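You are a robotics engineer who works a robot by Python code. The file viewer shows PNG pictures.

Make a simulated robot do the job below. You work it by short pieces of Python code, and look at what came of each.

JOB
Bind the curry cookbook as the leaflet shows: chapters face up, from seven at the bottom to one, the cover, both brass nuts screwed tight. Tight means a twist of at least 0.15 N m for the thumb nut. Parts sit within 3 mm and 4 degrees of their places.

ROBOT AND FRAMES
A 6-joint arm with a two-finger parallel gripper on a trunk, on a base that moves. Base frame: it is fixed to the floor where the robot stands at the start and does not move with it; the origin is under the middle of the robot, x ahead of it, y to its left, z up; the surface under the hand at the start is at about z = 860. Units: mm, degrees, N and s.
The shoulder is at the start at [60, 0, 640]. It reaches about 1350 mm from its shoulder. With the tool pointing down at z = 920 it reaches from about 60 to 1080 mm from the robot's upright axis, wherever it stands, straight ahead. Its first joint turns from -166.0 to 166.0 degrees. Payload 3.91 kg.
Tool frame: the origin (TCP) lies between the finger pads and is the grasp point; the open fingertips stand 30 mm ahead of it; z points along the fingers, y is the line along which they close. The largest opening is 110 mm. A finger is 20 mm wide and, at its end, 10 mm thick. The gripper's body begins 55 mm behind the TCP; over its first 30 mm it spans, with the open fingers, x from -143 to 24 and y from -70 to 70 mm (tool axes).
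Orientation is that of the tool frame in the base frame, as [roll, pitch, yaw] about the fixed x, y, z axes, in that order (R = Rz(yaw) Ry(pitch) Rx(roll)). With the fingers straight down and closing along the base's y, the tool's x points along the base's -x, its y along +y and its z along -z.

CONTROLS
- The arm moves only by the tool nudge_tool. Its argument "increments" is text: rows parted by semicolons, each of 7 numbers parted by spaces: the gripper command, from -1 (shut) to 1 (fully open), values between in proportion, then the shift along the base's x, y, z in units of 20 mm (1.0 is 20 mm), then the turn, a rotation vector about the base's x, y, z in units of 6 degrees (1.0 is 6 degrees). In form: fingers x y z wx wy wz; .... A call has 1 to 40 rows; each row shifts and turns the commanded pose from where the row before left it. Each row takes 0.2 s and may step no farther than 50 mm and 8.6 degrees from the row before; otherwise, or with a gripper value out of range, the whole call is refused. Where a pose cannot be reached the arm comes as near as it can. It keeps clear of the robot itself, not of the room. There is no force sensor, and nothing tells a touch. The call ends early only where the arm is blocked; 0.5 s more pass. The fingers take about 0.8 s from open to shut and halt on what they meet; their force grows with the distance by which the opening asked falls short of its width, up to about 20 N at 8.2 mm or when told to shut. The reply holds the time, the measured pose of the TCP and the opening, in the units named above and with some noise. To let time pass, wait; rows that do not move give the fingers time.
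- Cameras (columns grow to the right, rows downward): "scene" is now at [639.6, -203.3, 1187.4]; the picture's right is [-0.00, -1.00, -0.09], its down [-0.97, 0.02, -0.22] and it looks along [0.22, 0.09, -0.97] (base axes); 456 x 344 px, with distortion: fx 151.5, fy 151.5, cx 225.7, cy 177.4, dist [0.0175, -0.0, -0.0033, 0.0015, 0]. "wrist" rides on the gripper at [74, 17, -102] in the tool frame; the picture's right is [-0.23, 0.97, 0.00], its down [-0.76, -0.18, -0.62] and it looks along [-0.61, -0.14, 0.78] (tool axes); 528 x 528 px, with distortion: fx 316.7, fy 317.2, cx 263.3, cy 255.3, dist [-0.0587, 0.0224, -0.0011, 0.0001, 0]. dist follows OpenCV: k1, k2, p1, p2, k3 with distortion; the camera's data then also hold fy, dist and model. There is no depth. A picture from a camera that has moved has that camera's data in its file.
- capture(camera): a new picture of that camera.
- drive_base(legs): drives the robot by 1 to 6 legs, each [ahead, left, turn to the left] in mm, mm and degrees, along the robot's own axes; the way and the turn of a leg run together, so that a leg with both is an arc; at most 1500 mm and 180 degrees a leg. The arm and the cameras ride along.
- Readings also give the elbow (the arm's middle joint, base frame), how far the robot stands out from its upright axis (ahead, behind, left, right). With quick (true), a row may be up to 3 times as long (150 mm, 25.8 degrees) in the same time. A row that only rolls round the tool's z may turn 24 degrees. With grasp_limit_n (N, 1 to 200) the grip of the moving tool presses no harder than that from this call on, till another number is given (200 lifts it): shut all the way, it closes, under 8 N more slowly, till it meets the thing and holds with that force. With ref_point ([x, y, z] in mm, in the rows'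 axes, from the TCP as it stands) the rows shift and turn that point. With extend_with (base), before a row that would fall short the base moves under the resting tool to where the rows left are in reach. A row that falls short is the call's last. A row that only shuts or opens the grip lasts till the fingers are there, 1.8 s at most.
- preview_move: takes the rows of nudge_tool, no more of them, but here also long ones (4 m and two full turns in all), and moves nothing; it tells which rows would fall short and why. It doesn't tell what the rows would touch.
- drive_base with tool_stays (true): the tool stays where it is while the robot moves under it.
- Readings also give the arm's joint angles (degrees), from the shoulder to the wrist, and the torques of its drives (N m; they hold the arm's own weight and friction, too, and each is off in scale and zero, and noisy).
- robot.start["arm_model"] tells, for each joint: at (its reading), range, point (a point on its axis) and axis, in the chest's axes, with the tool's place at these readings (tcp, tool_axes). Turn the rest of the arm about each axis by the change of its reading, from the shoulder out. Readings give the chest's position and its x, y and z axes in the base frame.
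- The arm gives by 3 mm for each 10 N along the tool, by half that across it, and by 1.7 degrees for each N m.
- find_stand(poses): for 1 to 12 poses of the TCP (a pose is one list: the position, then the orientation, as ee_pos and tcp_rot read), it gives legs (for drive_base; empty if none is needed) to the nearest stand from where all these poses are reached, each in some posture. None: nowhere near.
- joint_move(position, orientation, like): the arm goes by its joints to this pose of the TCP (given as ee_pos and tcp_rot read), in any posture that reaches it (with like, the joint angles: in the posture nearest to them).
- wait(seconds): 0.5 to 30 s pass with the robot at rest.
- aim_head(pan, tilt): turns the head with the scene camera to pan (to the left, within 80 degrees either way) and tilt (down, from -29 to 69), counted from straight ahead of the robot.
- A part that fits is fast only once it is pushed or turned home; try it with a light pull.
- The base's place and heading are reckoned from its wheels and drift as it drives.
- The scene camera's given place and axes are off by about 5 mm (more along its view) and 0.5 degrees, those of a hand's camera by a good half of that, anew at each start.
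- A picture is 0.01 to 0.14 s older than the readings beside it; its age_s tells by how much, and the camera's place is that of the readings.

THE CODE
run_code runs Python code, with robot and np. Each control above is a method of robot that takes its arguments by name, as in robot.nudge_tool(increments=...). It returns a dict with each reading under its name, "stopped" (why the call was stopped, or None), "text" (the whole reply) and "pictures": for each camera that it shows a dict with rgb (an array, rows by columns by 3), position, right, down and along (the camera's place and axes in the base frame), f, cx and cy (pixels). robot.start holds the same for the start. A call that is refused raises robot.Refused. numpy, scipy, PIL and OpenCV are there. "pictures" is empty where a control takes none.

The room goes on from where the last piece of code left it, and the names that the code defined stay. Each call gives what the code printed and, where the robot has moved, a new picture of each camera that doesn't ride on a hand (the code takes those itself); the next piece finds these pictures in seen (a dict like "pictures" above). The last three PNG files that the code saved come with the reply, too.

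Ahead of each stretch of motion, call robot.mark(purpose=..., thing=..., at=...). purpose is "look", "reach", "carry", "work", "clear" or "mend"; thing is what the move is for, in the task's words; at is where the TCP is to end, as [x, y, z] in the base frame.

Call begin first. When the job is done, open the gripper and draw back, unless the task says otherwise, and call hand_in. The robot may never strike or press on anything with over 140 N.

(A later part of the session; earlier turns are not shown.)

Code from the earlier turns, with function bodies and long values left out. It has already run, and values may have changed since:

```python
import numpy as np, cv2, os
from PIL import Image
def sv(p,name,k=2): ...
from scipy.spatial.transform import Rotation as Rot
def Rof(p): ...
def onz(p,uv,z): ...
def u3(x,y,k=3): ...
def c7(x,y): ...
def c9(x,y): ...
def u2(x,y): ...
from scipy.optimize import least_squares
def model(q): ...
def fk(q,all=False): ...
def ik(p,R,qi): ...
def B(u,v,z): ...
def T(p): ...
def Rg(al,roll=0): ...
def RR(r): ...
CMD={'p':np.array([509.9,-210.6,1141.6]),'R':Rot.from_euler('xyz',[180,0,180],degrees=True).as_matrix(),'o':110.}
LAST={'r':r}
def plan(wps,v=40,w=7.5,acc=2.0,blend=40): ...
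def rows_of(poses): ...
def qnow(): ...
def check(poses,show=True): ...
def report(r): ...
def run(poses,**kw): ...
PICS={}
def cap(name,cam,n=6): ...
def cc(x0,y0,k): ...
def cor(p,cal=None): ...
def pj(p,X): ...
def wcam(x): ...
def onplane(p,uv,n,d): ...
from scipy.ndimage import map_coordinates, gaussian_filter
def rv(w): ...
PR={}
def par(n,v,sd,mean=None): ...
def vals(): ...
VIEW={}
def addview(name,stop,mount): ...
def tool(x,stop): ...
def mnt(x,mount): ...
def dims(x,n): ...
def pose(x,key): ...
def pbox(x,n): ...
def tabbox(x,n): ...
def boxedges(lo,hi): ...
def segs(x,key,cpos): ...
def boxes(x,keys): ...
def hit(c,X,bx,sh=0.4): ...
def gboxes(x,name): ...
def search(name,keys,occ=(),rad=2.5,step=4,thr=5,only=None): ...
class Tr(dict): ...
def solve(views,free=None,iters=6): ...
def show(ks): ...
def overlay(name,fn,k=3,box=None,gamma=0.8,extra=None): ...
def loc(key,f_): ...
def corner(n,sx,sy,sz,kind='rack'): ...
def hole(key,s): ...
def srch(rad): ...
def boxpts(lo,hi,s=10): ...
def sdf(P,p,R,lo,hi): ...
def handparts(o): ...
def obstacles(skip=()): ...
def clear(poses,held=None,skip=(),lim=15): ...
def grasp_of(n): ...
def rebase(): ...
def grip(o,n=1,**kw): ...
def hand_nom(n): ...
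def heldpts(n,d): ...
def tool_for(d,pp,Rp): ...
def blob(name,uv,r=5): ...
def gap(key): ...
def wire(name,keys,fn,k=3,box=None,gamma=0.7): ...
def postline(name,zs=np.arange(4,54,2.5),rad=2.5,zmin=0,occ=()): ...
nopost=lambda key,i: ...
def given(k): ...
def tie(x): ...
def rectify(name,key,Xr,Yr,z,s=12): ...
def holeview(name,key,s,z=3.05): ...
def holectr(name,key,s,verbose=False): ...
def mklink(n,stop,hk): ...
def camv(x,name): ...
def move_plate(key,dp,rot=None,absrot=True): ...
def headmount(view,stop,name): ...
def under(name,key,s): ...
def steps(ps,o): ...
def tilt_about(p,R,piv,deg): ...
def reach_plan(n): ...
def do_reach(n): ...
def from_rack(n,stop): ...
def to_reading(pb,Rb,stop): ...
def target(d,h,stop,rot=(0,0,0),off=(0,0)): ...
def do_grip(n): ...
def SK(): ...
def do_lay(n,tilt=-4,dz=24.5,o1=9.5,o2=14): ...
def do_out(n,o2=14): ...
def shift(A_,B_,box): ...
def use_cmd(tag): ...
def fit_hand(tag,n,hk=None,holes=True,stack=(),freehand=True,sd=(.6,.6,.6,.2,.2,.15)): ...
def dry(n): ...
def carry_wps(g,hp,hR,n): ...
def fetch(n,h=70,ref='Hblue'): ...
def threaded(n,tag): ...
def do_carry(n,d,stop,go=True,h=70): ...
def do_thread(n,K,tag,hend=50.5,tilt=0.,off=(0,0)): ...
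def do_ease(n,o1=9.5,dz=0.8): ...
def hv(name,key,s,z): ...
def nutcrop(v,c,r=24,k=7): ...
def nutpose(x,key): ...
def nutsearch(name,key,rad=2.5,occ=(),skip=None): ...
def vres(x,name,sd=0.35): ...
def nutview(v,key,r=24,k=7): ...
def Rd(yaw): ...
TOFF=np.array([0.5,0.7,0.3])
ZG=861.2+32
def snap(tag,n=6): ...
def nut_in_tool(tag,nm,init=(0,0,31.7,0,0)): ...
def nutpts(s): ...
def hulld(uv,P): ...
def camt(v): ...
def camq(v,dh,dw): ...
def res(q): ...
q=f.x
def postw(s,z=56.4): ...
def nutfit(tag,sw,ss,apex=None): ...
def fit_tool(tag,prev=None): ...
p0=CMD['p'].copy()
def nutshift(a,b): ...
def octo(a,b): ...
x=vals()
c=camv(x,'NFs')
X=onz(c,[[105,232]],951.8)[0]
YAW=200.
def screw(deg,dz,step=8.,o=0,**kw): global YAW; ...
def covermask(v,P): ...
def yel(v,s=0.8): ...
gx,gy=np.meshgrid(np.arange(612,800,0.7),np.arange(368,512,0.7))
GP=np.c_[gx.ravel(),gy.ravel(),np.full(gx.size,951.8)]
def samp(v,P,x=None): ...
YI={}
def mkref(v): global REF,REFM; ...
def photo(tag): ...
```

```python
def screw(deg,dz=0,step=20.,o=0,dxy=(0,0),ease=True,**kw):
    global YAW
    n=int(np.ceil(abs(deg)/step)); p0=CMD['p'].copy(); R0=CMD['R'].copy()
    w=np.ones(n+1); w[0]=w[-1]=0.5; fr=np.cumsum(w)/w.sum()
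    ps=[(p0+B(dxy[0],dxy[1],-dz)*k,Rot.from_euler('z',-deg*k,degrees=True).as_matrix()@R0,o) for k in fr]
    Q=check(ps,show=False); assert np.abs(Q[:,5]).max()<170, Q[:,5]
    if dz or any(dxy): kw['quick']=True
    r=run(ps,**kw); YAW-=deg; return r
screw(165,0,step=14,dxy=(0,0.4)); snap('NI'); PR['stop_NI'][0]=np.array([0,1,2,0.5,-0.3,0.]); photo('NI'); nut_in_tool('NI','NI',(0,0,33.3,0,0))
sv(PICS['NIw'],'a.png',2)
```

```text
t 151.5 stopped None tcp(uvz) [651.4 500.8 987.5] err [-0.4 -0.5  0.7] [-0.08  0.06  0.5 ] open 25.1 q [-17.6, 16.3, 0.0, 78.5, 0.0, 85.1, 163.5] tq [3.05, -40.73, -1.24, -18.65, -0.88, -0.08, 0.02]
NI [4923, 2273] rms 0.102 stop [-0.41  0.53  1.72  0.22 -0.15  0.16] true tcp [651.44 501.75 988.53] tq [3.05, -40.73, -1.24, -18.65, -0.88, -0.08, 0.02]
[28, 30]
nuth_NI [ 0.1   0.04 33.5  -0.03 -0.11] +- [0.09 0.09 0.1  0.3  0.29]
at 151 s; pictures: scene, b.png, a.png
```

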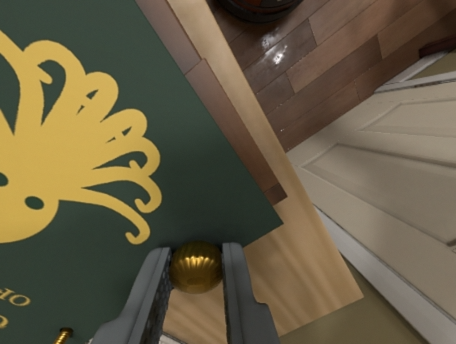

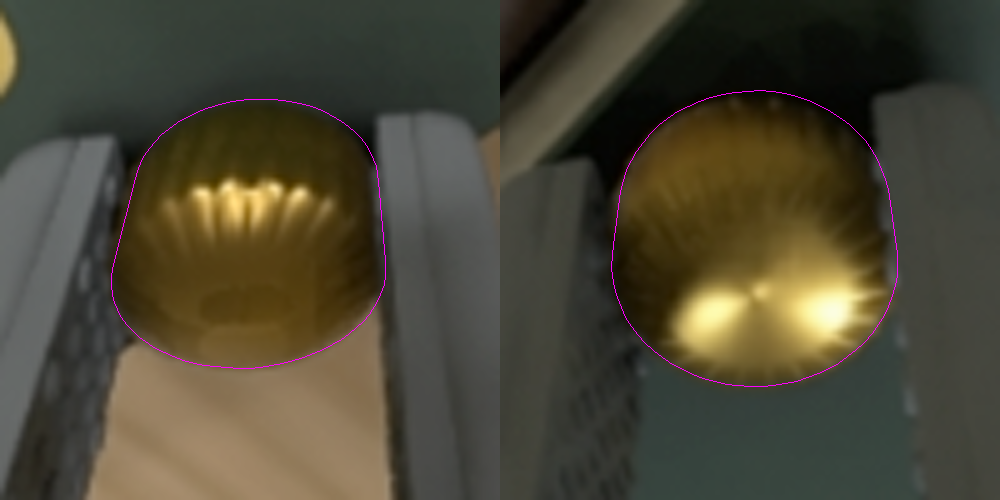

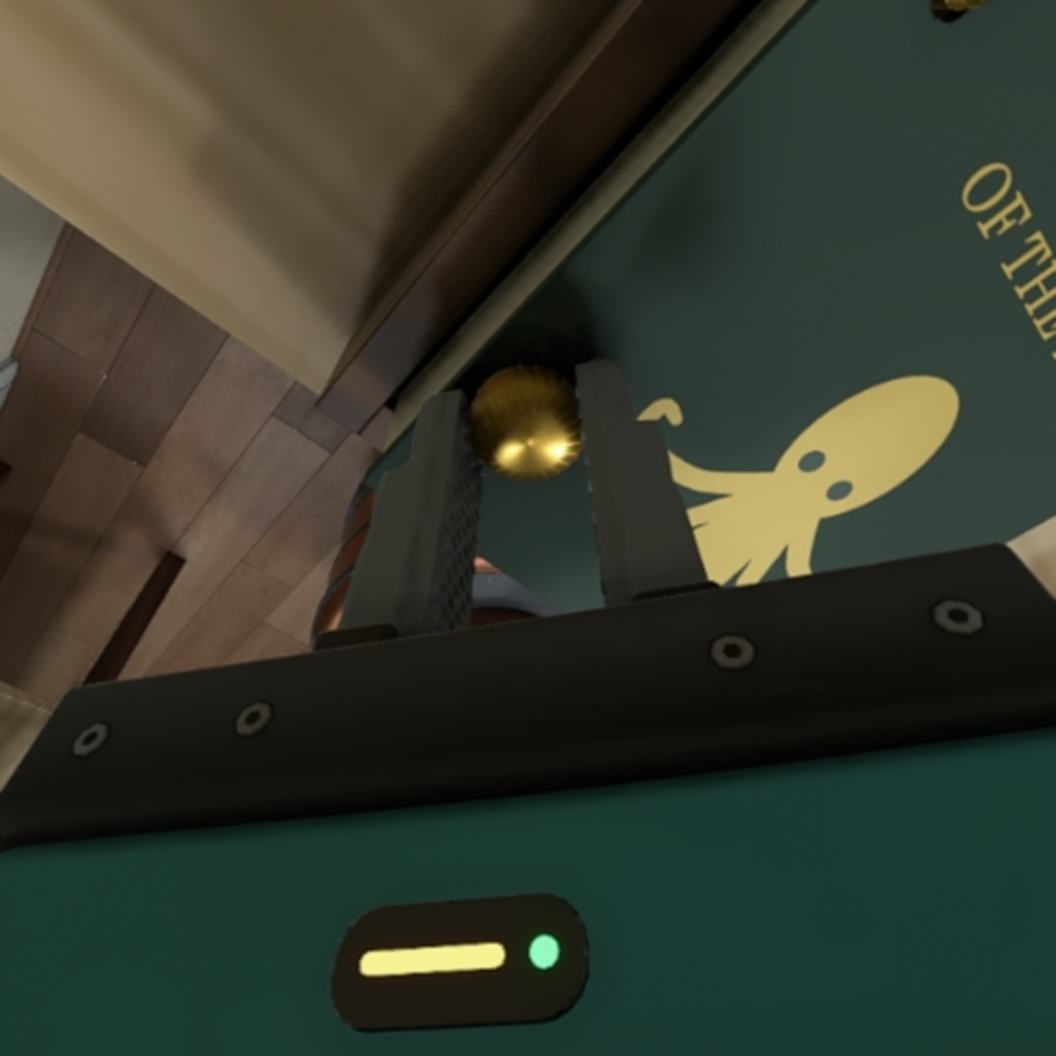

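```python
robot.mark(purpose='work',thing='brass nut (near)',at=CMD['p'].round(0).tolist())
def windback(deg,o=36):
    global YAW
    n=int(np.ceil(deg/23.)); p0=CMD['p'].copy(); R0=CMD['R'].copy()
    w=np.ones(n+1); w[0]=w[-1]=0.5; fr=np.cumsum(w)/w.sum()
    ps=[(p0,R0,o)]+[(p0,Rot.from_euler('z',deg*k,degrees=True).as_matrix()@R0,o) for k in fr]
    Q=check(ps,show=False); assert np.abs(Q[:,5]).max()<170, Q[:,5]
    try: r=run(ps)
    except robot.Refused as e: print('refused',e); r=run(ps,quick=True)
    YAW+=deg; return r
windback(328); snap('NJ'); PR['stop_NJ'][0]=np.array([0,1,0.8,0,0.3,-0.3]); photo('NJ'); nut_in_tool('NJ','NJ',(0,0,32.5,0,0))
x=vals(); print('nut base above cover',tool(x,'NJ')[0][2]-x['nuth_NJ'][2]-951.8)
```

```text
t 155.6 stopped None tcp(uvz) [651.4 500.  986.3] err [-0.5 -1.2 -0.5] [0.09 0.04 0.5 ] open 36.3 q [-17.6, 16.2, 0.0, 78.7, 0.1, 84.9, -164.6] tq [0.23, -45.9, -1.51, -20.1, -0.08, 0.24, 0.03]
NJ [4255, 5525] rms 0.125 stop [ 0.14  0.04  0.93  0.74  0.17 -0.21] true tcp [651.99 501.25 987.74] tq [0.23, -45.9, -1.51, -20.1, -0.08, 0.24, 0.03]
[32, 32]
nuth_NJ [ 0.05 -0.5  32.2  -0.06 -0.05] +- [0.08 0.08 0.08 0.29 0.28]
nut base above cover 3.7359012205326962
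at 156 s; pictures: scene, b.png
```

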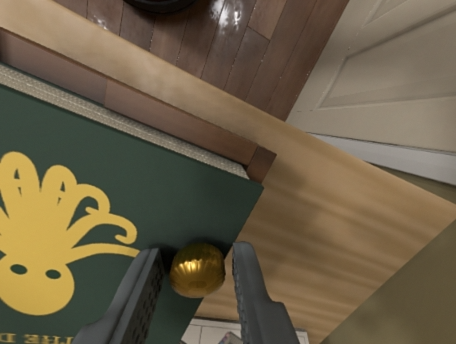

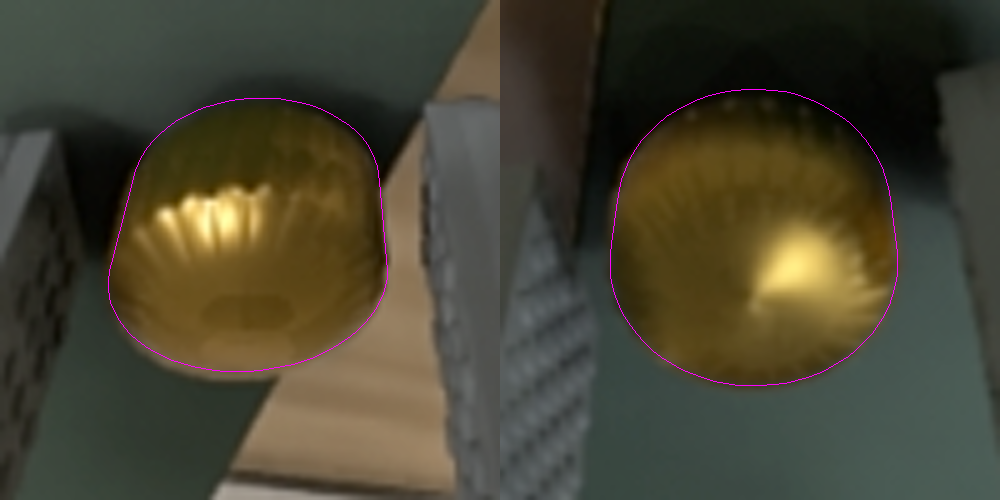

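```python
def stroke(deg,dz,dxy=(0,0),step=16.):
    global YAW
    p0=CMD['p']+B(dxy[0],dxy[1],0); R0=CMD['R'].copy(); n=int(np.ceil(deg/step))
    w=np.ones(n+2); w[0]=w[-2]=0.6; w[-1]=0.3; fr=np.cumsum(w)/w.sum()
    ps=([(p0,R0,CMD['o'])] if any(dxy) else [])+[(p0,R0,0)]+[(p0-[0,0,dz*k],Rot.from_euler('z',-deg*k,degrees=True).as_matrix()@R0,0) for k in fr]
    Q=check(ps,show=False); assert np.abs(Q[:,5]).max()<170, Q[:,5]
    robot.mark(purpose='work',thing='brass nut',at=ps[-1][0].round(0).tolist())
    r=run(ps,quick=True); YAW-=deg; return r
def gauge(tag,init=(0,0.6,1.2,0.3,0,0),z=32.3):
    snap(tag); PR['stop_'+tag][0]=np.array(init,float); photo(tag); nut_in_tool(tag,tag,(0,0,z,0,0)); x=vals()
    print('nut base above cover',round(tool(x,tag)[0][2]-x['nuth_'+tag][2]-951.8,2))
stroke(328,1.5,dxy=(0.1,0.5)); gauge('NK')
```

```text
t 161.3 stopped None tcp(uvz) [651.7 501.7 984.8] err [-0.3 -0.  -0.5] [-0.  -0.  -0.3] open 25.2 q [-17.7, 16.3, 0.0, 78.7, -0.1, 84.8, 164.2] tq [0.49, -41.61, -1.16, -18.57, 0.06, -0.09, -0.06]
NK [4703, 2179] rms 0.102 stop [-0.4   0.17  0.85  0.12 -0.11 -0.52] true tcp [651.55 501.88 986.16] tq [0.49, -41.61, -1.16, -18.57, 0.06, -0.09, -0.06]
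[29, 27]
nuth_NK [-0.16  0.26 32.3   0.02  0.01] +- [0.09 0.08 0.09 0.29 0.29]
nut base above cover 2.06
at 161 s; pictures: scene, b.png
```

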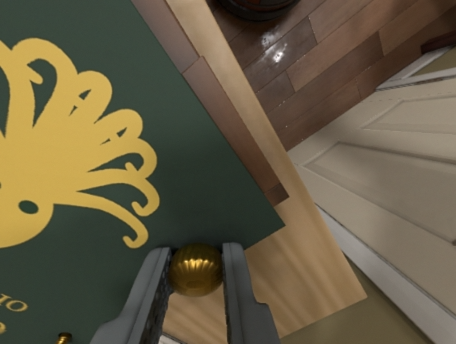

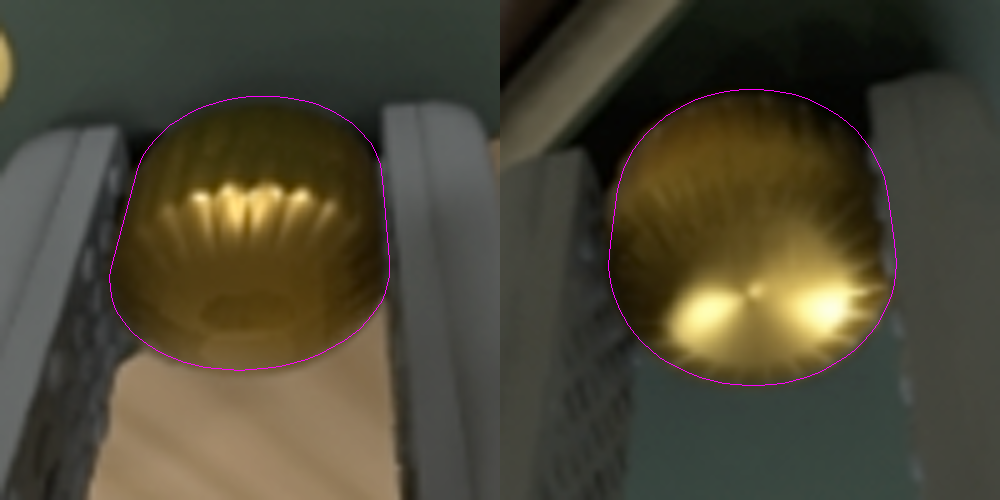

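```python
def turn(deg,dz,step=16.):
    global YAW
    p0=CMD['p'].copy(); R0=CMD['R'].copy(); n=int(np.ceil(deg/step))
    w=np.ones(n+2); w[0]=w[-2]=0.6; w[-1]=0.3; fr=np.cumsum(w)/w.sum()
    ps=([(p0,R0,0)] if CMD['o']>0 else [])+[(p0-[0,0,dz*k],Rot.from_euler('z',-deg*k,degrees=True).as_matrix()@R0,0) for k in fr]
    Q=check(ps,show=False); assert np.abs(Q[:,5]).max()<170, Q[:,5]
    robot.mark(purpose='work',thing='brass nut',at=ps[-1][0].round(0).tolist())
    r=run(ps,quick=True); YAW-=deg; return r
windback(328)
r=turn(190,0.8); gauge('NL')
if abs(r['joint torques'][6])<0.17: r=turn(138,0.55); gauge('NM')
```

```text
t 165.4 stopped None tcp(uvz) [650.9 501.3 985.4] err [-1.1 -0.4  0.1] [-0.09 -0.04  0.3 ] open 36.5 q [-17.6, 16.2, 0.0, 78.8, 0.0, 84.7, -164.5] tq [0.22, -45.39, -1.52, -19.67, -0.05, 0.31, 0.03]
t 169.0 stopped None tcp(uvz) [651.9 499.9 984.4] err [ 0.  -1.8 -0.1] [0.07 0.12 0.4 ] open 24.9 q [-17.6, 16.2, 0.0, 78.9, 0.2, 84.6, 25.3] tq [0.94, -44.47, -1.55, -19.26, -0.26, 0.0, -0.07]
NL [7170, 6281] rms 0.127 stop [-0.53  0.22  0.61  0.92 -0.55 -0.15] true tcp [651.42 501.93 985.11] tq [0.94, -44.47, -1.55, -19.26, -0.26, 0.0, -0.07]
[34, 29]
nuth_NL [-0.73  0.21 30.63 -0.02  0.02] +- [0.07 0.08 0.08 0.29 0.28]
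nut base above cover 2.68
t 171.9 stopped None tcp(uvz) [652. 500. 984.] err [ 0.1 -1.7  0. ] [ 0.   0.  -0.1] open 24.9 q [-17.6, 16.2, 0.0, 79.0, 0.0, 84.6, 163.8] tq [0.37, -45.71, -1.66, -18.08, -0.37, 0.77, -0.13]
NM [4591, 2150] rms 0.103 stop [-0.34  0.24  0.07  0.2  -0.05 -0.16] true tcp [651.61 501.95 984.03] tq [0.37, -45.71, -1.66, -18.08, -0.37, 0.77, -0.13]
[30, 29]
nuth_NM [-0.1   0.19 31.03 -0.02 -0.05] +- [0.09 0.1  0.09 0.29 0.29]
nut base above cover 1.2
at 172 s; pictures: scene, b.png
```

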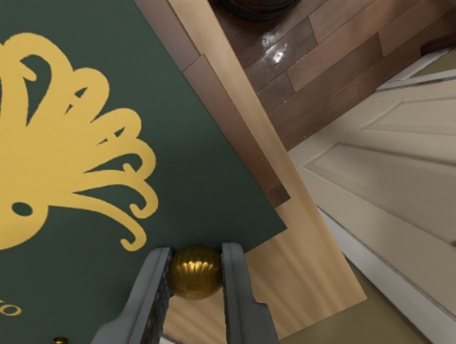

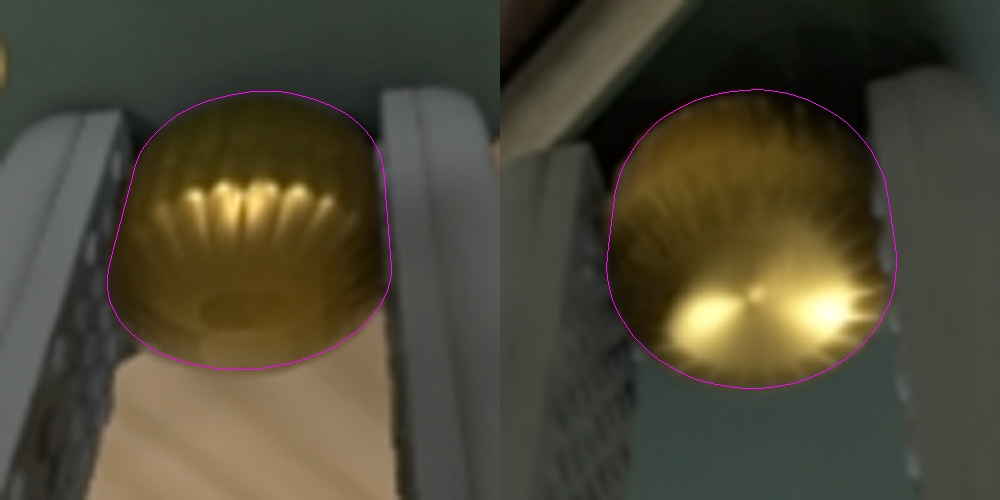

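```python
windback(328); gauge('NN',init=(0,0.3,0.8,0.5,0.2,-0.2),z=31)
r=turn(165,0.3); gauge('NO',z=31)
```

```text
t 176.0 stopped None tcp(uvz) [653.  500.1 982.7] err [ 1.1 -1.6 -1.3] [-0.3  0.2  0.3] open 35.9 q [-17.6, 16.3, 0.0, 79.0, -0.1, 84.7, -164.5] tq [-0.09, -45.13, -1.24, -19.74, -0.05, 0.25, 0.01]
NN [3607, 5547] rms 0.118 stop [-0.04 -0.21  0.44  0.68  0.21 -0.26] true tcp [651.91 501.51 984.4 ] tq [-0.09, -45.13, -1.24, -19.74, -0.05, 0.25, 0.01]
[33, 30]
nuth_NN [ 0.22 -0.31 30.38 -0.04 -0.06] +- [0.08 0.08 0.08 0.29 0.28]
nut base above cover 2.21
t 179.6 stopped None tcp(uvz) [650.9 501.4 982.2] err [-1.  -0.3 -1.5] [ 0.14 -0.02  0.3 ] open 24.9 q [-17.6, 16.2, 0.0, 79.2, 0.2, 84.3, 0.5] tq [1.14, -45.7, -1.58, -21.69, -0.09, -0.29, -0.02]
NO [5612, 10180] rms 0.116 stop [-0.75  0.01 -0.47  1.09 -0.53 -0.11] true tcp [651.2  501.72 983.18] tq [1.14, -45.7, -1.58, -21.69, -0.09, -0.29, -0.02]
[31, 18]
nuth_NO [-0.44  0.48 30.01 -0.04  0.13] +- [0.12 0.08 0.11 0.29 0.28]
nut base above cover 1.38
at 180 s; pictures: scene, b.png
```

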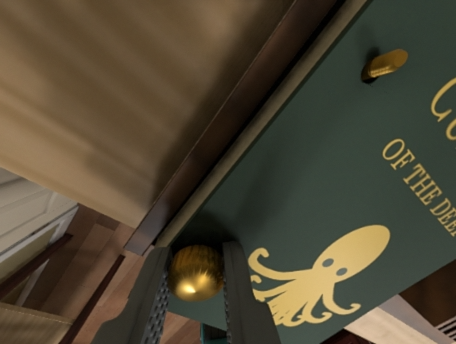

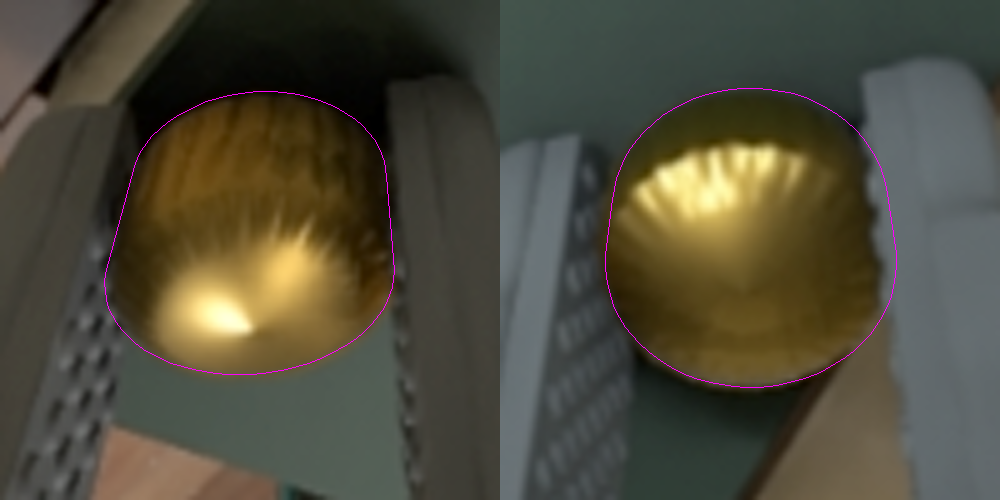

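```python
r=turn(163,0.0); gauge('NP',init=(-0.3,0.2,0,0.2,0,-0.2),z=30.5)
```

```text
t 182.6 stopped None tcp(uvz) [651.2 501.6 981.8] err [-0.8 -0.1 -1.9] [ 0.06  0.08 -0.1 ] open 24.9 q [-17.7, 16.2, 0.0, 79.1, -0.1, 84.4, 163.9] tq [1.11, -48.46, -1.55, -20.35, -0.32, 0.7, 0.04]
NP [4472, 2121] rms 0.105 stop [-0.39  0.29 -1.25  0.12 -0.1  -0.14] true tcp [651.55 502.01 982.41] tq [1.11, -48.46, -1.55, -20.35, -0.32, 0.7, 0.04]
[30, 30]
nuth_NP [-0.15  0.14 30.17  0.01 -0.06] +- [0.09 0.09 0.09 0.29 0.29]
nut base above cover 0.44
at 183 s; pictures: scene, b.png
```

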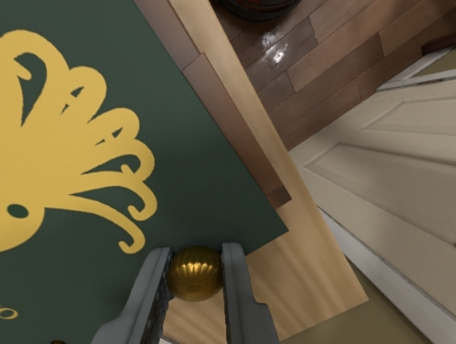

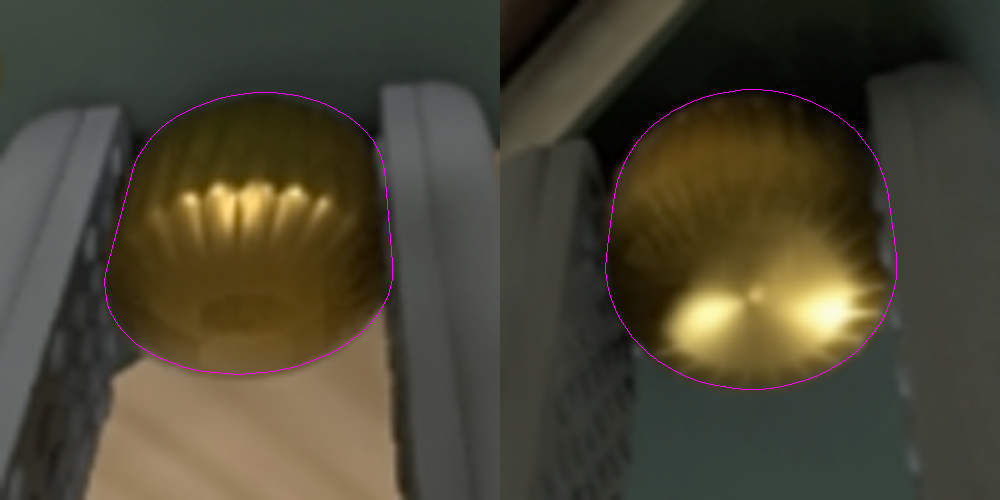

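```python
def windback(deg,o=36,dz=0):
    global YAW
    n=int(np.ceil(deg/23.)); p0=CMD['p'].copy(); R0=CMD['R'].copy(); p1=p0+[0,0,dz]
    w=np.ones(n+1); w[0]=w[-1]=0.5; fr=np.cumsum(w)/w.sum()
    ps=[(p0,R0,o)]+[(p1,Rot.from_euler('z',deg*k,degrees=True).as_matrix()@R0,o) for k in fr]
    Q=check(ps,show=False); assert np.abs(Q[:,5]).max()<170, Q[:,5]
    r=run(ps,quick=bool(dz)); YAW+=deg; return r
windback(328,dz=1.5); snap('NQ')
for i,dg in enumerate((120,110,98)):
    r=turn(dg,0.25); snap('NR%d'%i)
    if abs(r['joint torques'][6])>0.14: break
Image.fromarray(np.hstack([cv2.resize(PICS[t+'s']['rgb'][225:310,150:245],None,fx=4,fy=4,interpolation=cv2.INTER_CUBIC) for t in ['NQ']+['NR%d'%k for k in range(i+1)]])).save('a.png')
```

```text
t 186.9 stopped None tcp(uvz) [652.  500.4 983.5] err [ 0.  -1.3 -1.7] [0.14 0.17 0.4 ] open 35.9 q [-17.6, 16.2, 0.0, 79.0, 0.2, 84.5, -164.6] tq [0.19, -45.56, -1.45, -20.4, -0.05, 0.16, 0.05]
t 189.8 stopped None tcp(uvz) [652.1 500.7 983.4] err [ 0.1 -1.  -1.5] [ 0.08 -0.21  0.1 ] open 24.9 q [-17.7, 16.1, 0.0, 79.0, -0.1, 84.4, -44.3] tq [2.03, -47.91, -1.22, -19.36, -0.05, 0.64, 0.17]
at 190 s; pictures: scene, a.png
```

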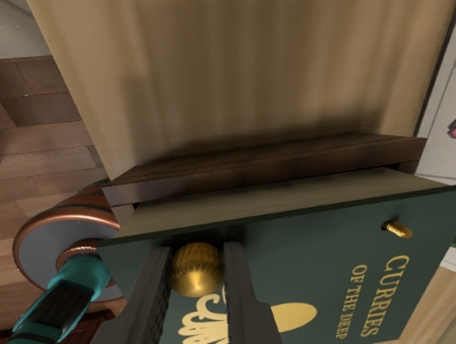

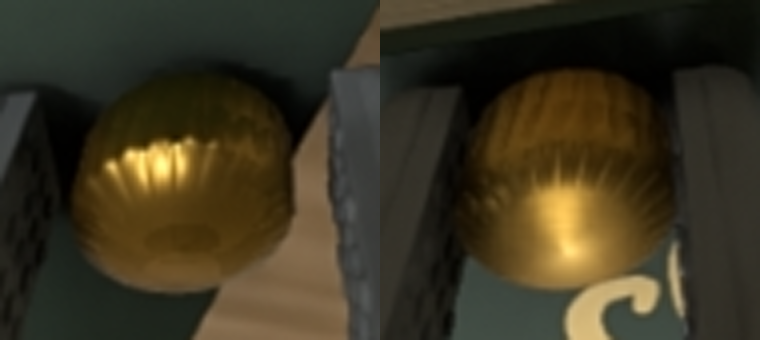

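```python
r=turn(37.5,0,step=10); snap('NS')
def knurl(tags,fn='a.png'):
    rows=[]
    for c,box in (('s',(160,232,232,300)),('w',(228,175,300,243))):
        rows.append(np.hstack([cv2.resize((255*(PICS[t+c]['rgb'][box[1]:box[3],box[0]:box[2]]/255.)**0.6).astype(np.uint8),None,fx=6,fy=6,interpolation=cv2.INTER_CUBIC) for t in tags]))
    Image.fromarray(np.vstack(rows)).save(fn)
knurl(['NR0','NS'])
```

```text
t 191.3 stopped None tcp(uvz) [652.2 500.5 983.5] err [ 0.3 -1.2 -1.4] [-0.    0.14  0.6 ] open 25.0 q [-17.7, 16.3, 0.0, 78.9, 0.0, 84.7, -7.3] tq [-1.27, -46.75, -2.11, -21.18, 0.18, -0.11, 0.12]
at 191 s; pictures: scene, a.png
```

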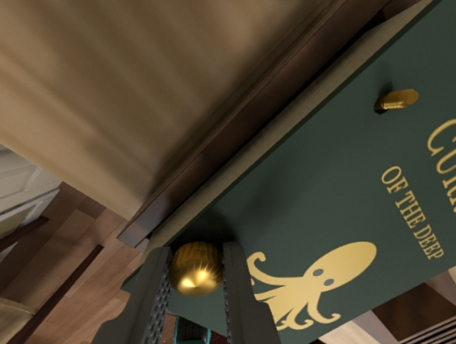

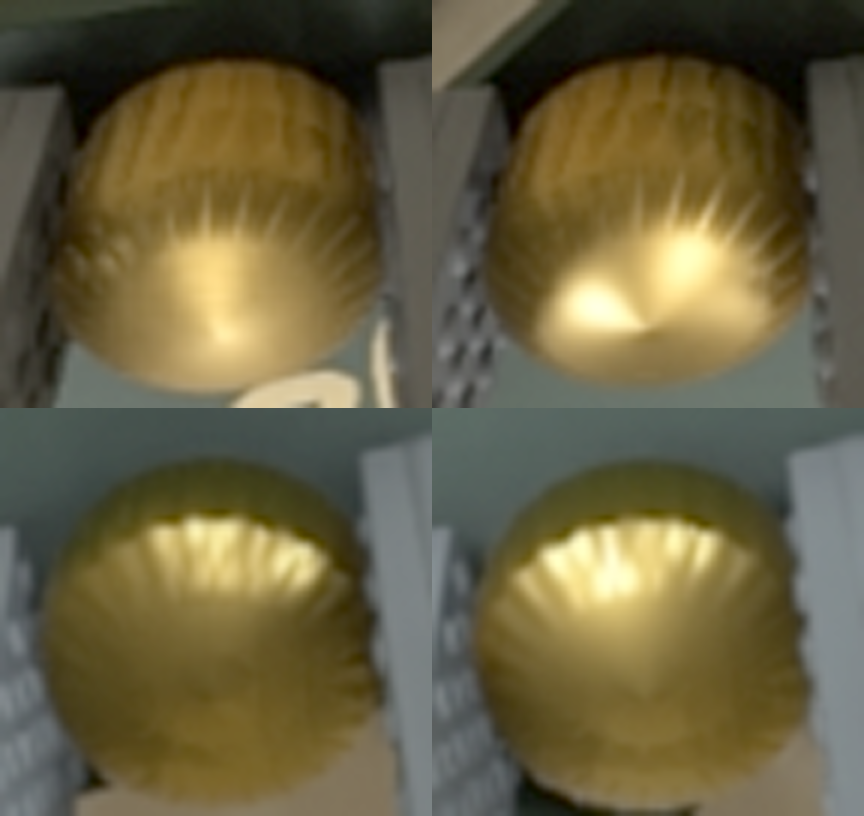

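```python
r=turn(52.5,0.1,step=10); snap('NT'); knurl(['NS','NT'])
```

```text
t 193.3 stopped None tcp(uvz) [651.6 500.5 983.9] err [-0.3 -1.2 -0.9] [ 0.06 -0.31  0.3 ] open 25.4 q [-17.7, 16.1, 0.0, 79.1, -0.1, 84.3, 45.5] tq [1.2, -44.36, -1.72, -19.93, -0.28, 0.0, 0.06]
at 193 s; pictures: scene, a.png
```

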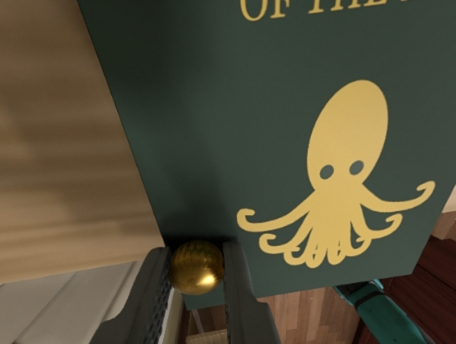

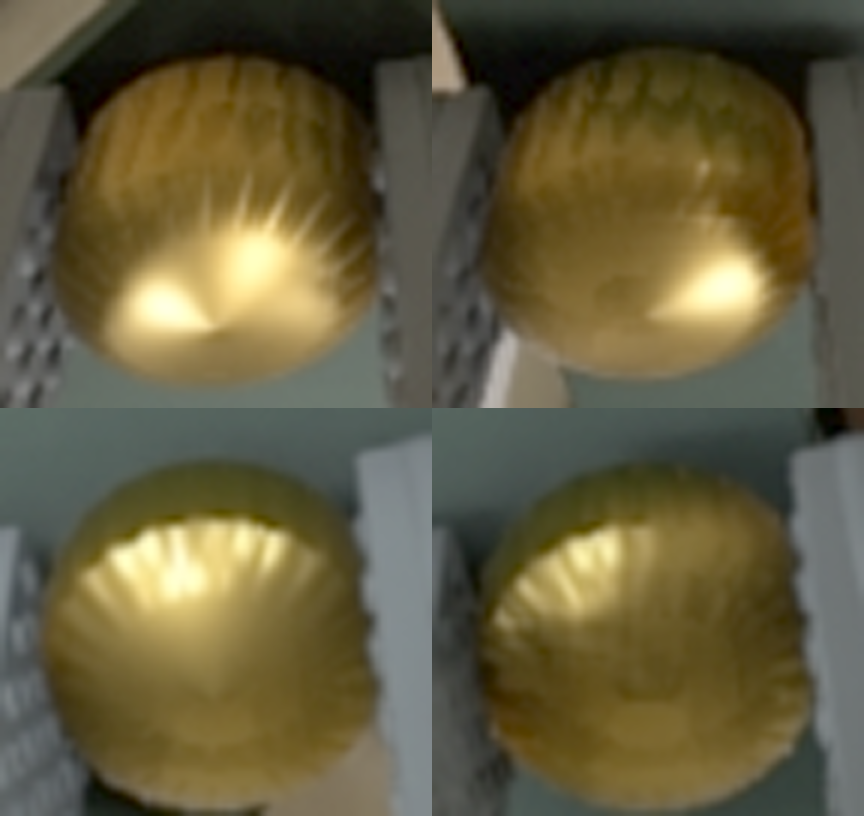

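```python
def unwrap(v,o,prof,angs):
    c=camt(v); rows=[]
    for r_,z in prof:
        P=np.c_[r_*np.cos(angs),r_*np.sin(angs),np.full(len(angs),-z)]+o; uv=pj(c,P)
        rows.append(map_coordinates(PICS[v]['img'].mean(2),[uv[:,1],uv[:,0]],order=3,mode='nearest'))
    return np.array(rows)
an=np.radians(np.arange(0,360,0.5))
A=unwrap('NAw',q[9:12],[(r_,12) for r_ in np.arange(14.5,8,-0.1)],an)
h=A-gaussian_filter(A,(0,14),mode='wrap'); F=np.abs(np.fft.rfft(h[10:45],axis=1)).mean(0); print(np.argsort(-F[15:45])[:4]+15,F[20:34].round(0))
out=[np.clip(128+h*6,0,255)]
for t in ['NQ','NR0','NS','NT']:
    nut_in_tool(t,t,(0,0,32,0,0)); o=PR['nuth_'+t][0][:3]
    a=unwrap(t+'s',o,[(12.7,z) for z in np.arange(1,11,0.2)]+[(r_,11+(12.7-r_)*0.8) for r_ in np.arange(12.7,9,-0.15)],an); a=a-gaussian_filter(a,(0,14),mode='wrap')
    out+=[np.zeros((3,720)),np.clip(128+a*12,0,255)]
im=cv2.resize(np.vstack(out).astype(np.uint8),None,fx=2,fy=2,interpolation=cv2.INTER_CUBIC); Image.fromarray(im).save('a.png')
```

```text
[24 23 22 25] [ 768.  766. 1842. 2455. 2503. 1089.  580.  633.  664.  446.  311.  169.  192.  171.]
[33, 32]
nuth_NQ [ 0.44  0.17 32.25 -0.04 -0.06] +- [0.08 0.08 0.08 0.29 0.28]
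[29, 23]
nuth_NR0 [-0.26  0.26 32.11 -0.02 -0.  ] +- [0.12 0.09 0.11 0.29 0.29]
[32, 24]
nuth_NS [-0.65 -0.13 31.98 -0.02 -0.02] +- [0.08 0.1  0.09 0.29 0.28]
[34, 31]
nuth_NT [-0.98  0.18 32.74 -0.04  0.02] +- [0.08 0.08 0.09 0.29 0.29]
at 193 s; pictures: b.png, a.png
```

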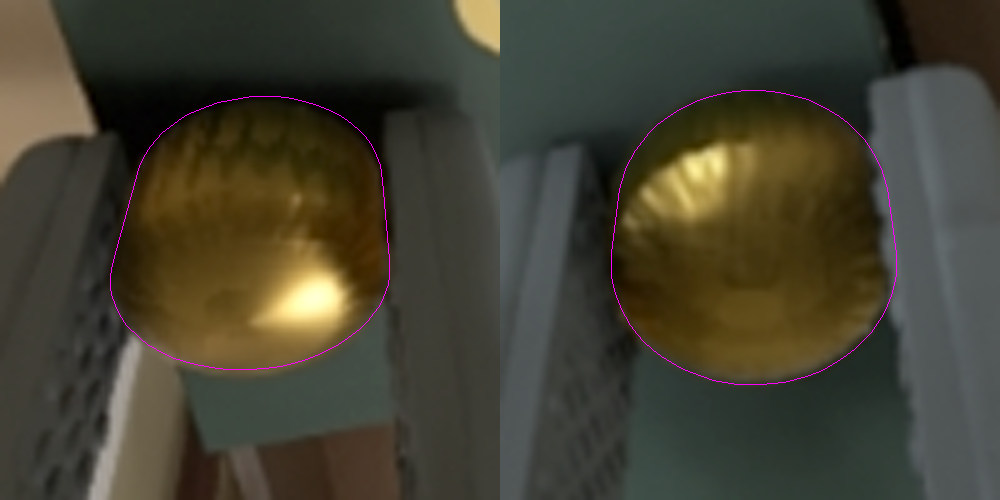

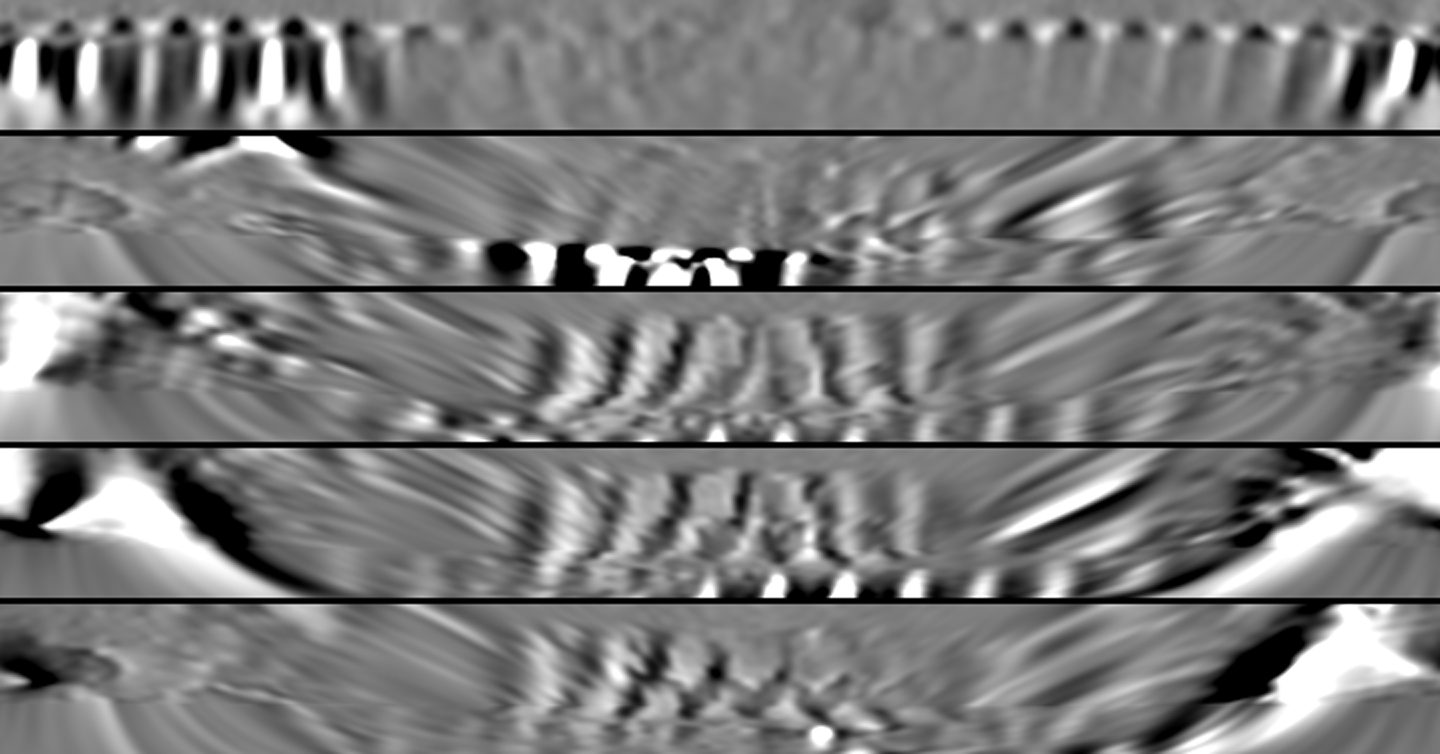

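```python
def slip(a,b):
    out=[]; res_=[]
    for c,lo,hi in (('s',125,235),('w',-60,60)):
        an=np.radians(np.arange(lo,hi,0.25)); U_=[]
        for t in (a,b):
            o=PR['nuth_'+t][0][:3]; u_=unwrap(t+c,o,[(12.7,z) for z in np.arange(2,11,0.2)]+[(r_,11+(12.7-r_)*0.8) for r_ in np.arange(12.7,9,-0.15)],an)
            u_=u_-gaussian_filter(u_,(0,25)); u_=u_/(gaussian_filter(np.abs(u_),(3,25))+1); U_.append(u_); out.append(np.clip(128+u_*60,0,255)[:,:440])
        sh=np.arange(-56,17); cc_=[(U_[0][:,60:-60]*np.roll(U_[1],-s,1)[:,60:-60]).mean() for s in sh]; res_.append((c,sh[int(np.argmax(cc_))]*0.25,round(float(max(cc_)),2)))
    print('knurl shift in the hand (deg)',res_)
    Image.fromarray(cv2.resize(np.vstack(out).astype(np.uint8),None,fx=2.5,fy=2.5,interpolation=cv2.INTER_CUBIC)).save('c.png')
r=turn(10,0,step=5); snap('NU',10); nut_in_tool('NU','NU',(-1,0,32.7,0,0)); slip('NT','NU'); knurl(['NT','NU'])
```

```text
t 194.5 stopped None tcp(uvz) [651.9 500.5 983.9] err [-0.  -1.2 -0.9] [ 0.01 -0.32  0.5 ] open 25.0 q [-17.7, 16.1, 0.0, 79.1, -0.2, 84.3, 55.4] tq [1.19, -48.19, -1.05, -20.12, -0.29, 0.54, 0.13]
[32, 31]
nuth_NU [-0.55  0.25 32.73 -0.03 -0.07] +- [0.08 0.08 0.09 0.29 0.28]
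knurl shift in the hand (deg) [('s', np.float64(-11.0), 0.39), ('w', np.float64(-10.0), 0.4)]
at 194 s; pictures: scene, b.png, c.png, a.png
```

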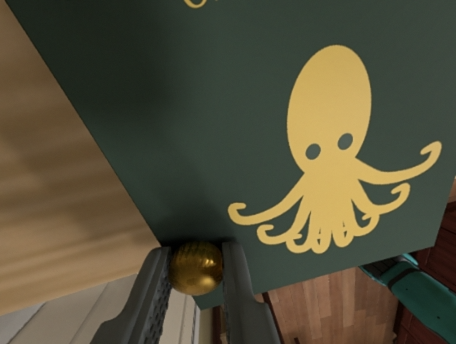

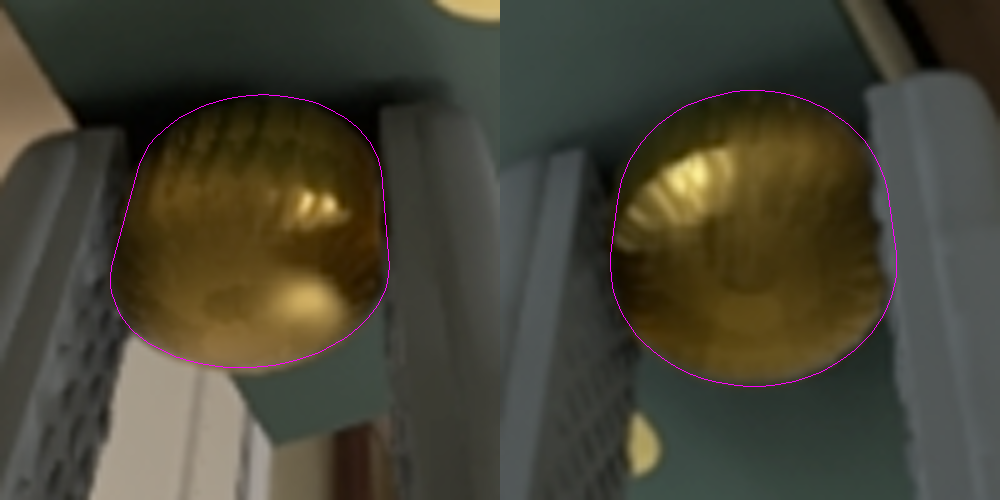

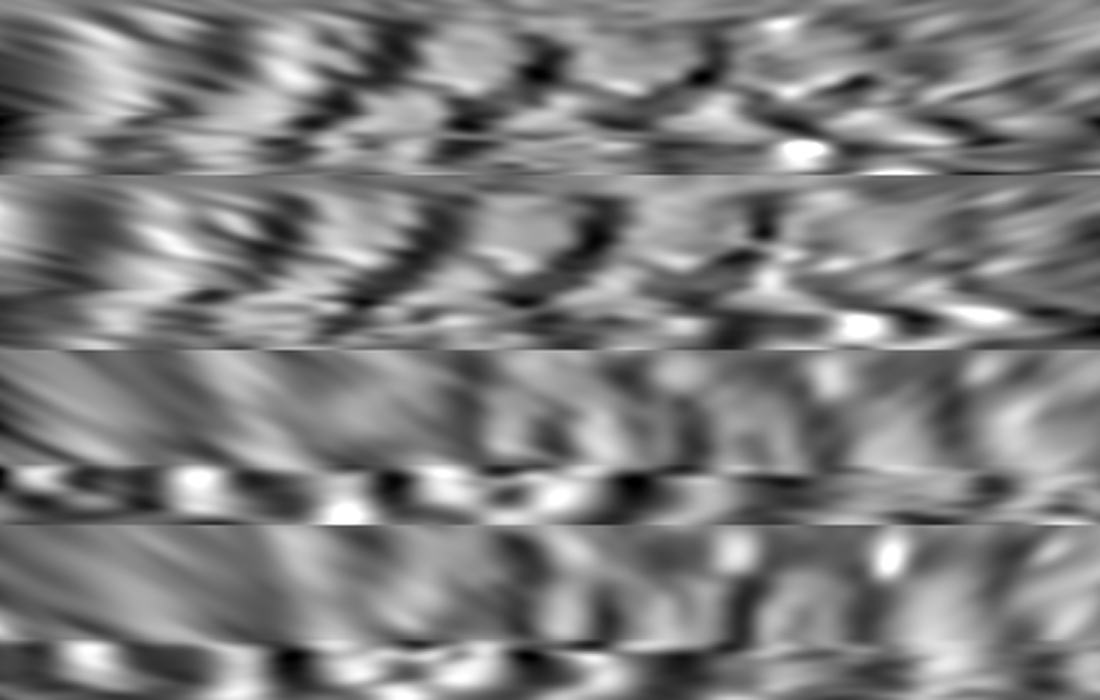

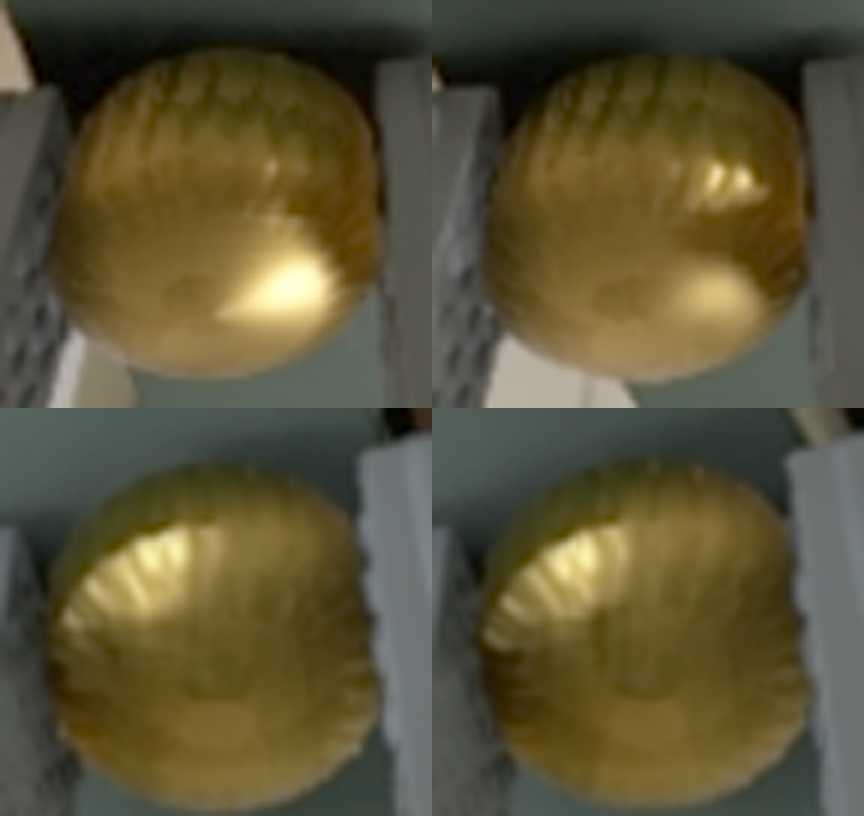

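```python
c_=robot.capture(camera='wrist'); print([k for k in c_.keys()], c_.get('joint torques'))
tq=[]
for i in range(4):
    r=robot.wait(seconds=0.5); tq.append(r['joint torques']); LAST['r']=r
tq=np.array(tq); print(tq, tq.mean(0))
```

```text
['stopped', 'text', 'taken', 'pictures'] None
[[  1.31 -48.13  -1.12 -20.04  -0.26   0.46   0.09]
 [  0.81 -47.25  -1.48 -19.9   -0.25   0.64   0.05]
 [  0.94 -47.87  -1.54 -20.37  -0.24   0.58   0.07]
 [  1.14 -47.3   -1.8  -20.52  -0.41   0.55   0.09]] [  1.05 -47.64  -1.49 -20.21  -0.29   0.56   0.08]
at 196 s; pictures: scene
```

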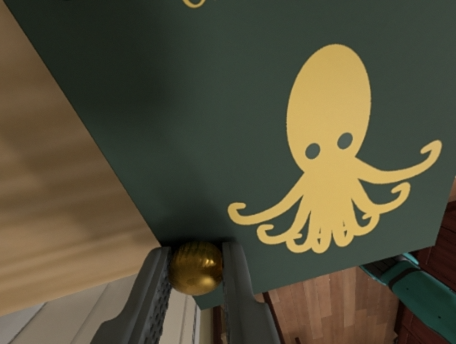

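```python
p0=CMD['p'].copy(); robot.mark(purpose='work',thing='brass nut',at=(p0-[0,0,5]).round(0).tolist())
r=run([(p0-[0,0,k],CMD['R'],0) for k in (1.7,3.4,5)]); snap('NV'); nutshift('NU','NV')
x=vals(); c=camt('NUs'); print('head px per mm of axial slip',pj(c,[-8,0,21])-pj(c,[-8,0,22]))
dq=np.array(r['joint torques'])-tq.mean(0); _,_,pts=fk(qnow(),True); tcp=fk(qnow())[0]
print('dq',dq,'force from shoulder, elbow',[round(dq[j]/np.linalg.norm((tcp-pts[i])[:2])*1000,1) for i,j in ((1,1),(2,3))])
```

```text
t 197.3 stopped None tcp(uvz) [651.8 500.4 983.9] err [-0.2 -1.4  4.1] [ 0.1  -0.35  0.2 ] open 24.9 q [-17.7, 16.1, 0.0, 79.1, -0.2, 84.3, 55.7] tq [2.37, -38.69, -1.58, -13.69, -0.61, 0.79, -0.01]
nut px shift head (array([0.05, 0.04], dtype=float32), 0.998) wrist (array([-0.12,  0.11], dtype=float32), 0.999)
head px per mm of axial slip [[-0.18  1.92]]
dq [ 1.32  8.95 -0.09  6.52 -0.32  0.23 -0.09] force from shoulder, elbow [np.float64(11.8), np.float64(11.8)]
at 197 s; pictures: scene
```

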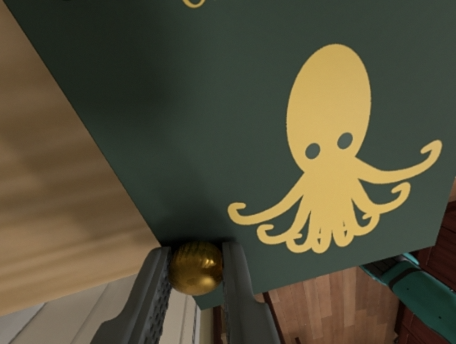

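```python
sv(PICS[list(PICS)[-2]],'a.png',2); print(list(PICS)[-6:])
nf=PR['nut_F'][0].copy()
for yw in (0,20,30):
    pre=B(nf[0]-TOFF[0],nf[1]-TOFF[1],ZG+32)
    up=p0+[0,0,45]
    mid=B(800,330,1025)
    ps=[(p0,CMD['R'],40)]
    pl=plan([(up,CMD['R'],40,0.6),(mid,Rd(yw),40),(pre+[0,0,40],Rd(yw),40),(pre,Rd(yw),40,0.6)])
    pl=steps(pl,40)
    check(pl); clear(pl,lim=40)
print(ZG, T(p0))
```

```text
['NTs', 'NTw', 'NUs', 'NUw', 'NVs', 'NVw']
rows 15 qmin [-18.  16.  69.  -0.  82.  16.] qmax [ 5. 23. 79. -0. 90. 56.] max step [3. 1. 2. 0. 2. 6.]
clearance [(-0.2, 'fing', 'stack', 0), (15.9, 'fing', 'post-1', 0), (16.7, 'fing', 'nutF', 14), (35.7, 'fing', 'table', 14)]
rows 15 qmin [-18.  16.  69.  -0.  82.  -4.] qmax [ 5. 23. 79. -0. 90. 56.] max step [3. 1. 2. 0. 2. 9.]
clearance [(-0.2, 'fing', 'stack', 0), (15.8, 'fing', 'nutF', 14), (15.9, 'fing', 'post-1', 0), (35.7, 'fing', 'table', 14)]
rows 15 qmin [-18.  16.  69.  -0.  82. -14.] qmax [ 5. 23. 79. -0. 91. 56.] max step [ 3.  1.  2.  0.  2. 10.]
clearance [(0.0, 'fing', 'stack', 0), (15.5, 'fing', 'nutF', 14), (15.9, 'fing', 'post-1', 0), (35.7, 'fing', 'table', 14)]
893.2 [651.95 501.72 984.81]
at 197 s; pictures: a.png
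```

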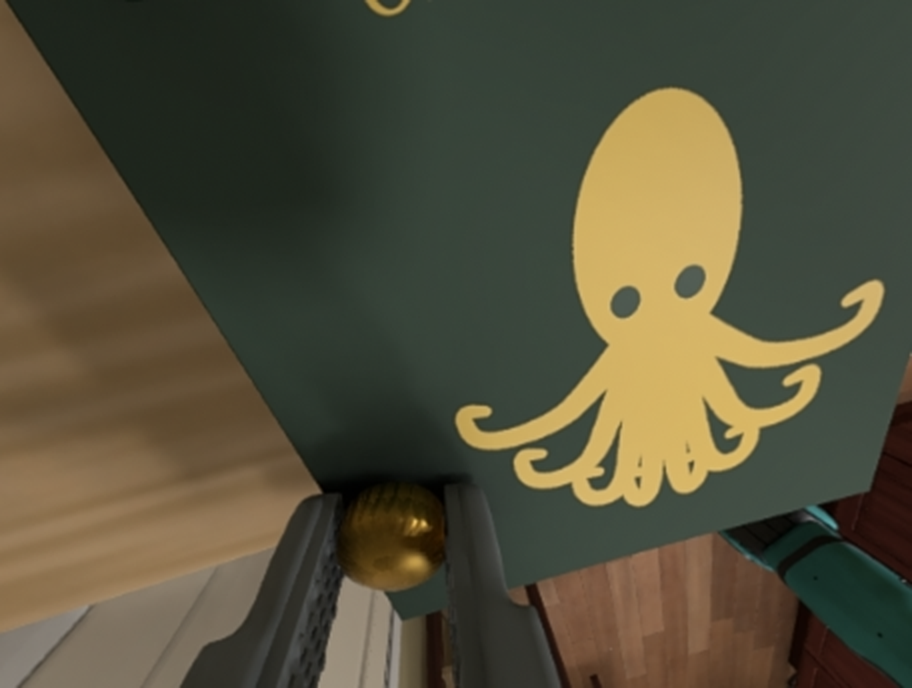

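```python
yw=20
pre=B(nf[0]-TOFF[0],nf[1]-TOFF[1],ZG+32)
robot.mark(purpose='clear',thing='brass nut',at=(p0+[0,0,45]).round(0).tolist())
R0=CMD['R'].copy()
run([(p0,R0,0),(p0,R0,0),(p0,R0,40)])
pl=steps(plan([(p0+[0,0,45],R0,40,0.6),(B(800,330,1025),Rd(yw),40),(pre+[0,0,40],Rd(yw),40),(pre,Rd(yw),40,0.6)]),40)
clear(pl,lim=20)
robot.mark(purpose='reach',thing='second brass nut',at=pre.round(0).tolist())
run(pl); YAW=yw
snap('FA')
sv(PICS['FAs'],'a.png',2); sv(PICS['FAw'],'b.png',2)
```

```text
t 198.1 stopped None tcp(uvz) [652.4 500.6 983.1] err [ 0.5 -1.1 -1.7] [ 0.04 -0.22  0.2 ] open 39.8 q [-17.7, 16.2, 0.0, 79.0, -0.1, 84.3, 55.7] tq [-0.25, -46.53, -1.54, -20.03, -0.15, 0.06, -0.01]
clearance [(4.7, 'fing', 'stack', 0), (15.8, 'fing', 'nutF', 14), (15.9, 'fing', 'post-1', 0)]
t 202.3 stopped None tcp(uvz) [849.6 245.  923.6] err [-1.9 -0.2 -1.6] [ 0.07 -0.19  0.2 ] open 39.8 q [5.6, 22.7, 0.0, 75.8, 0.0, 81.2, -4.6] tq [-0.02, -53.3, -1.17, -20.33, -0.07, -0.03, 0.11]
at 202 s; pictures: scene, a.png, b.png
```

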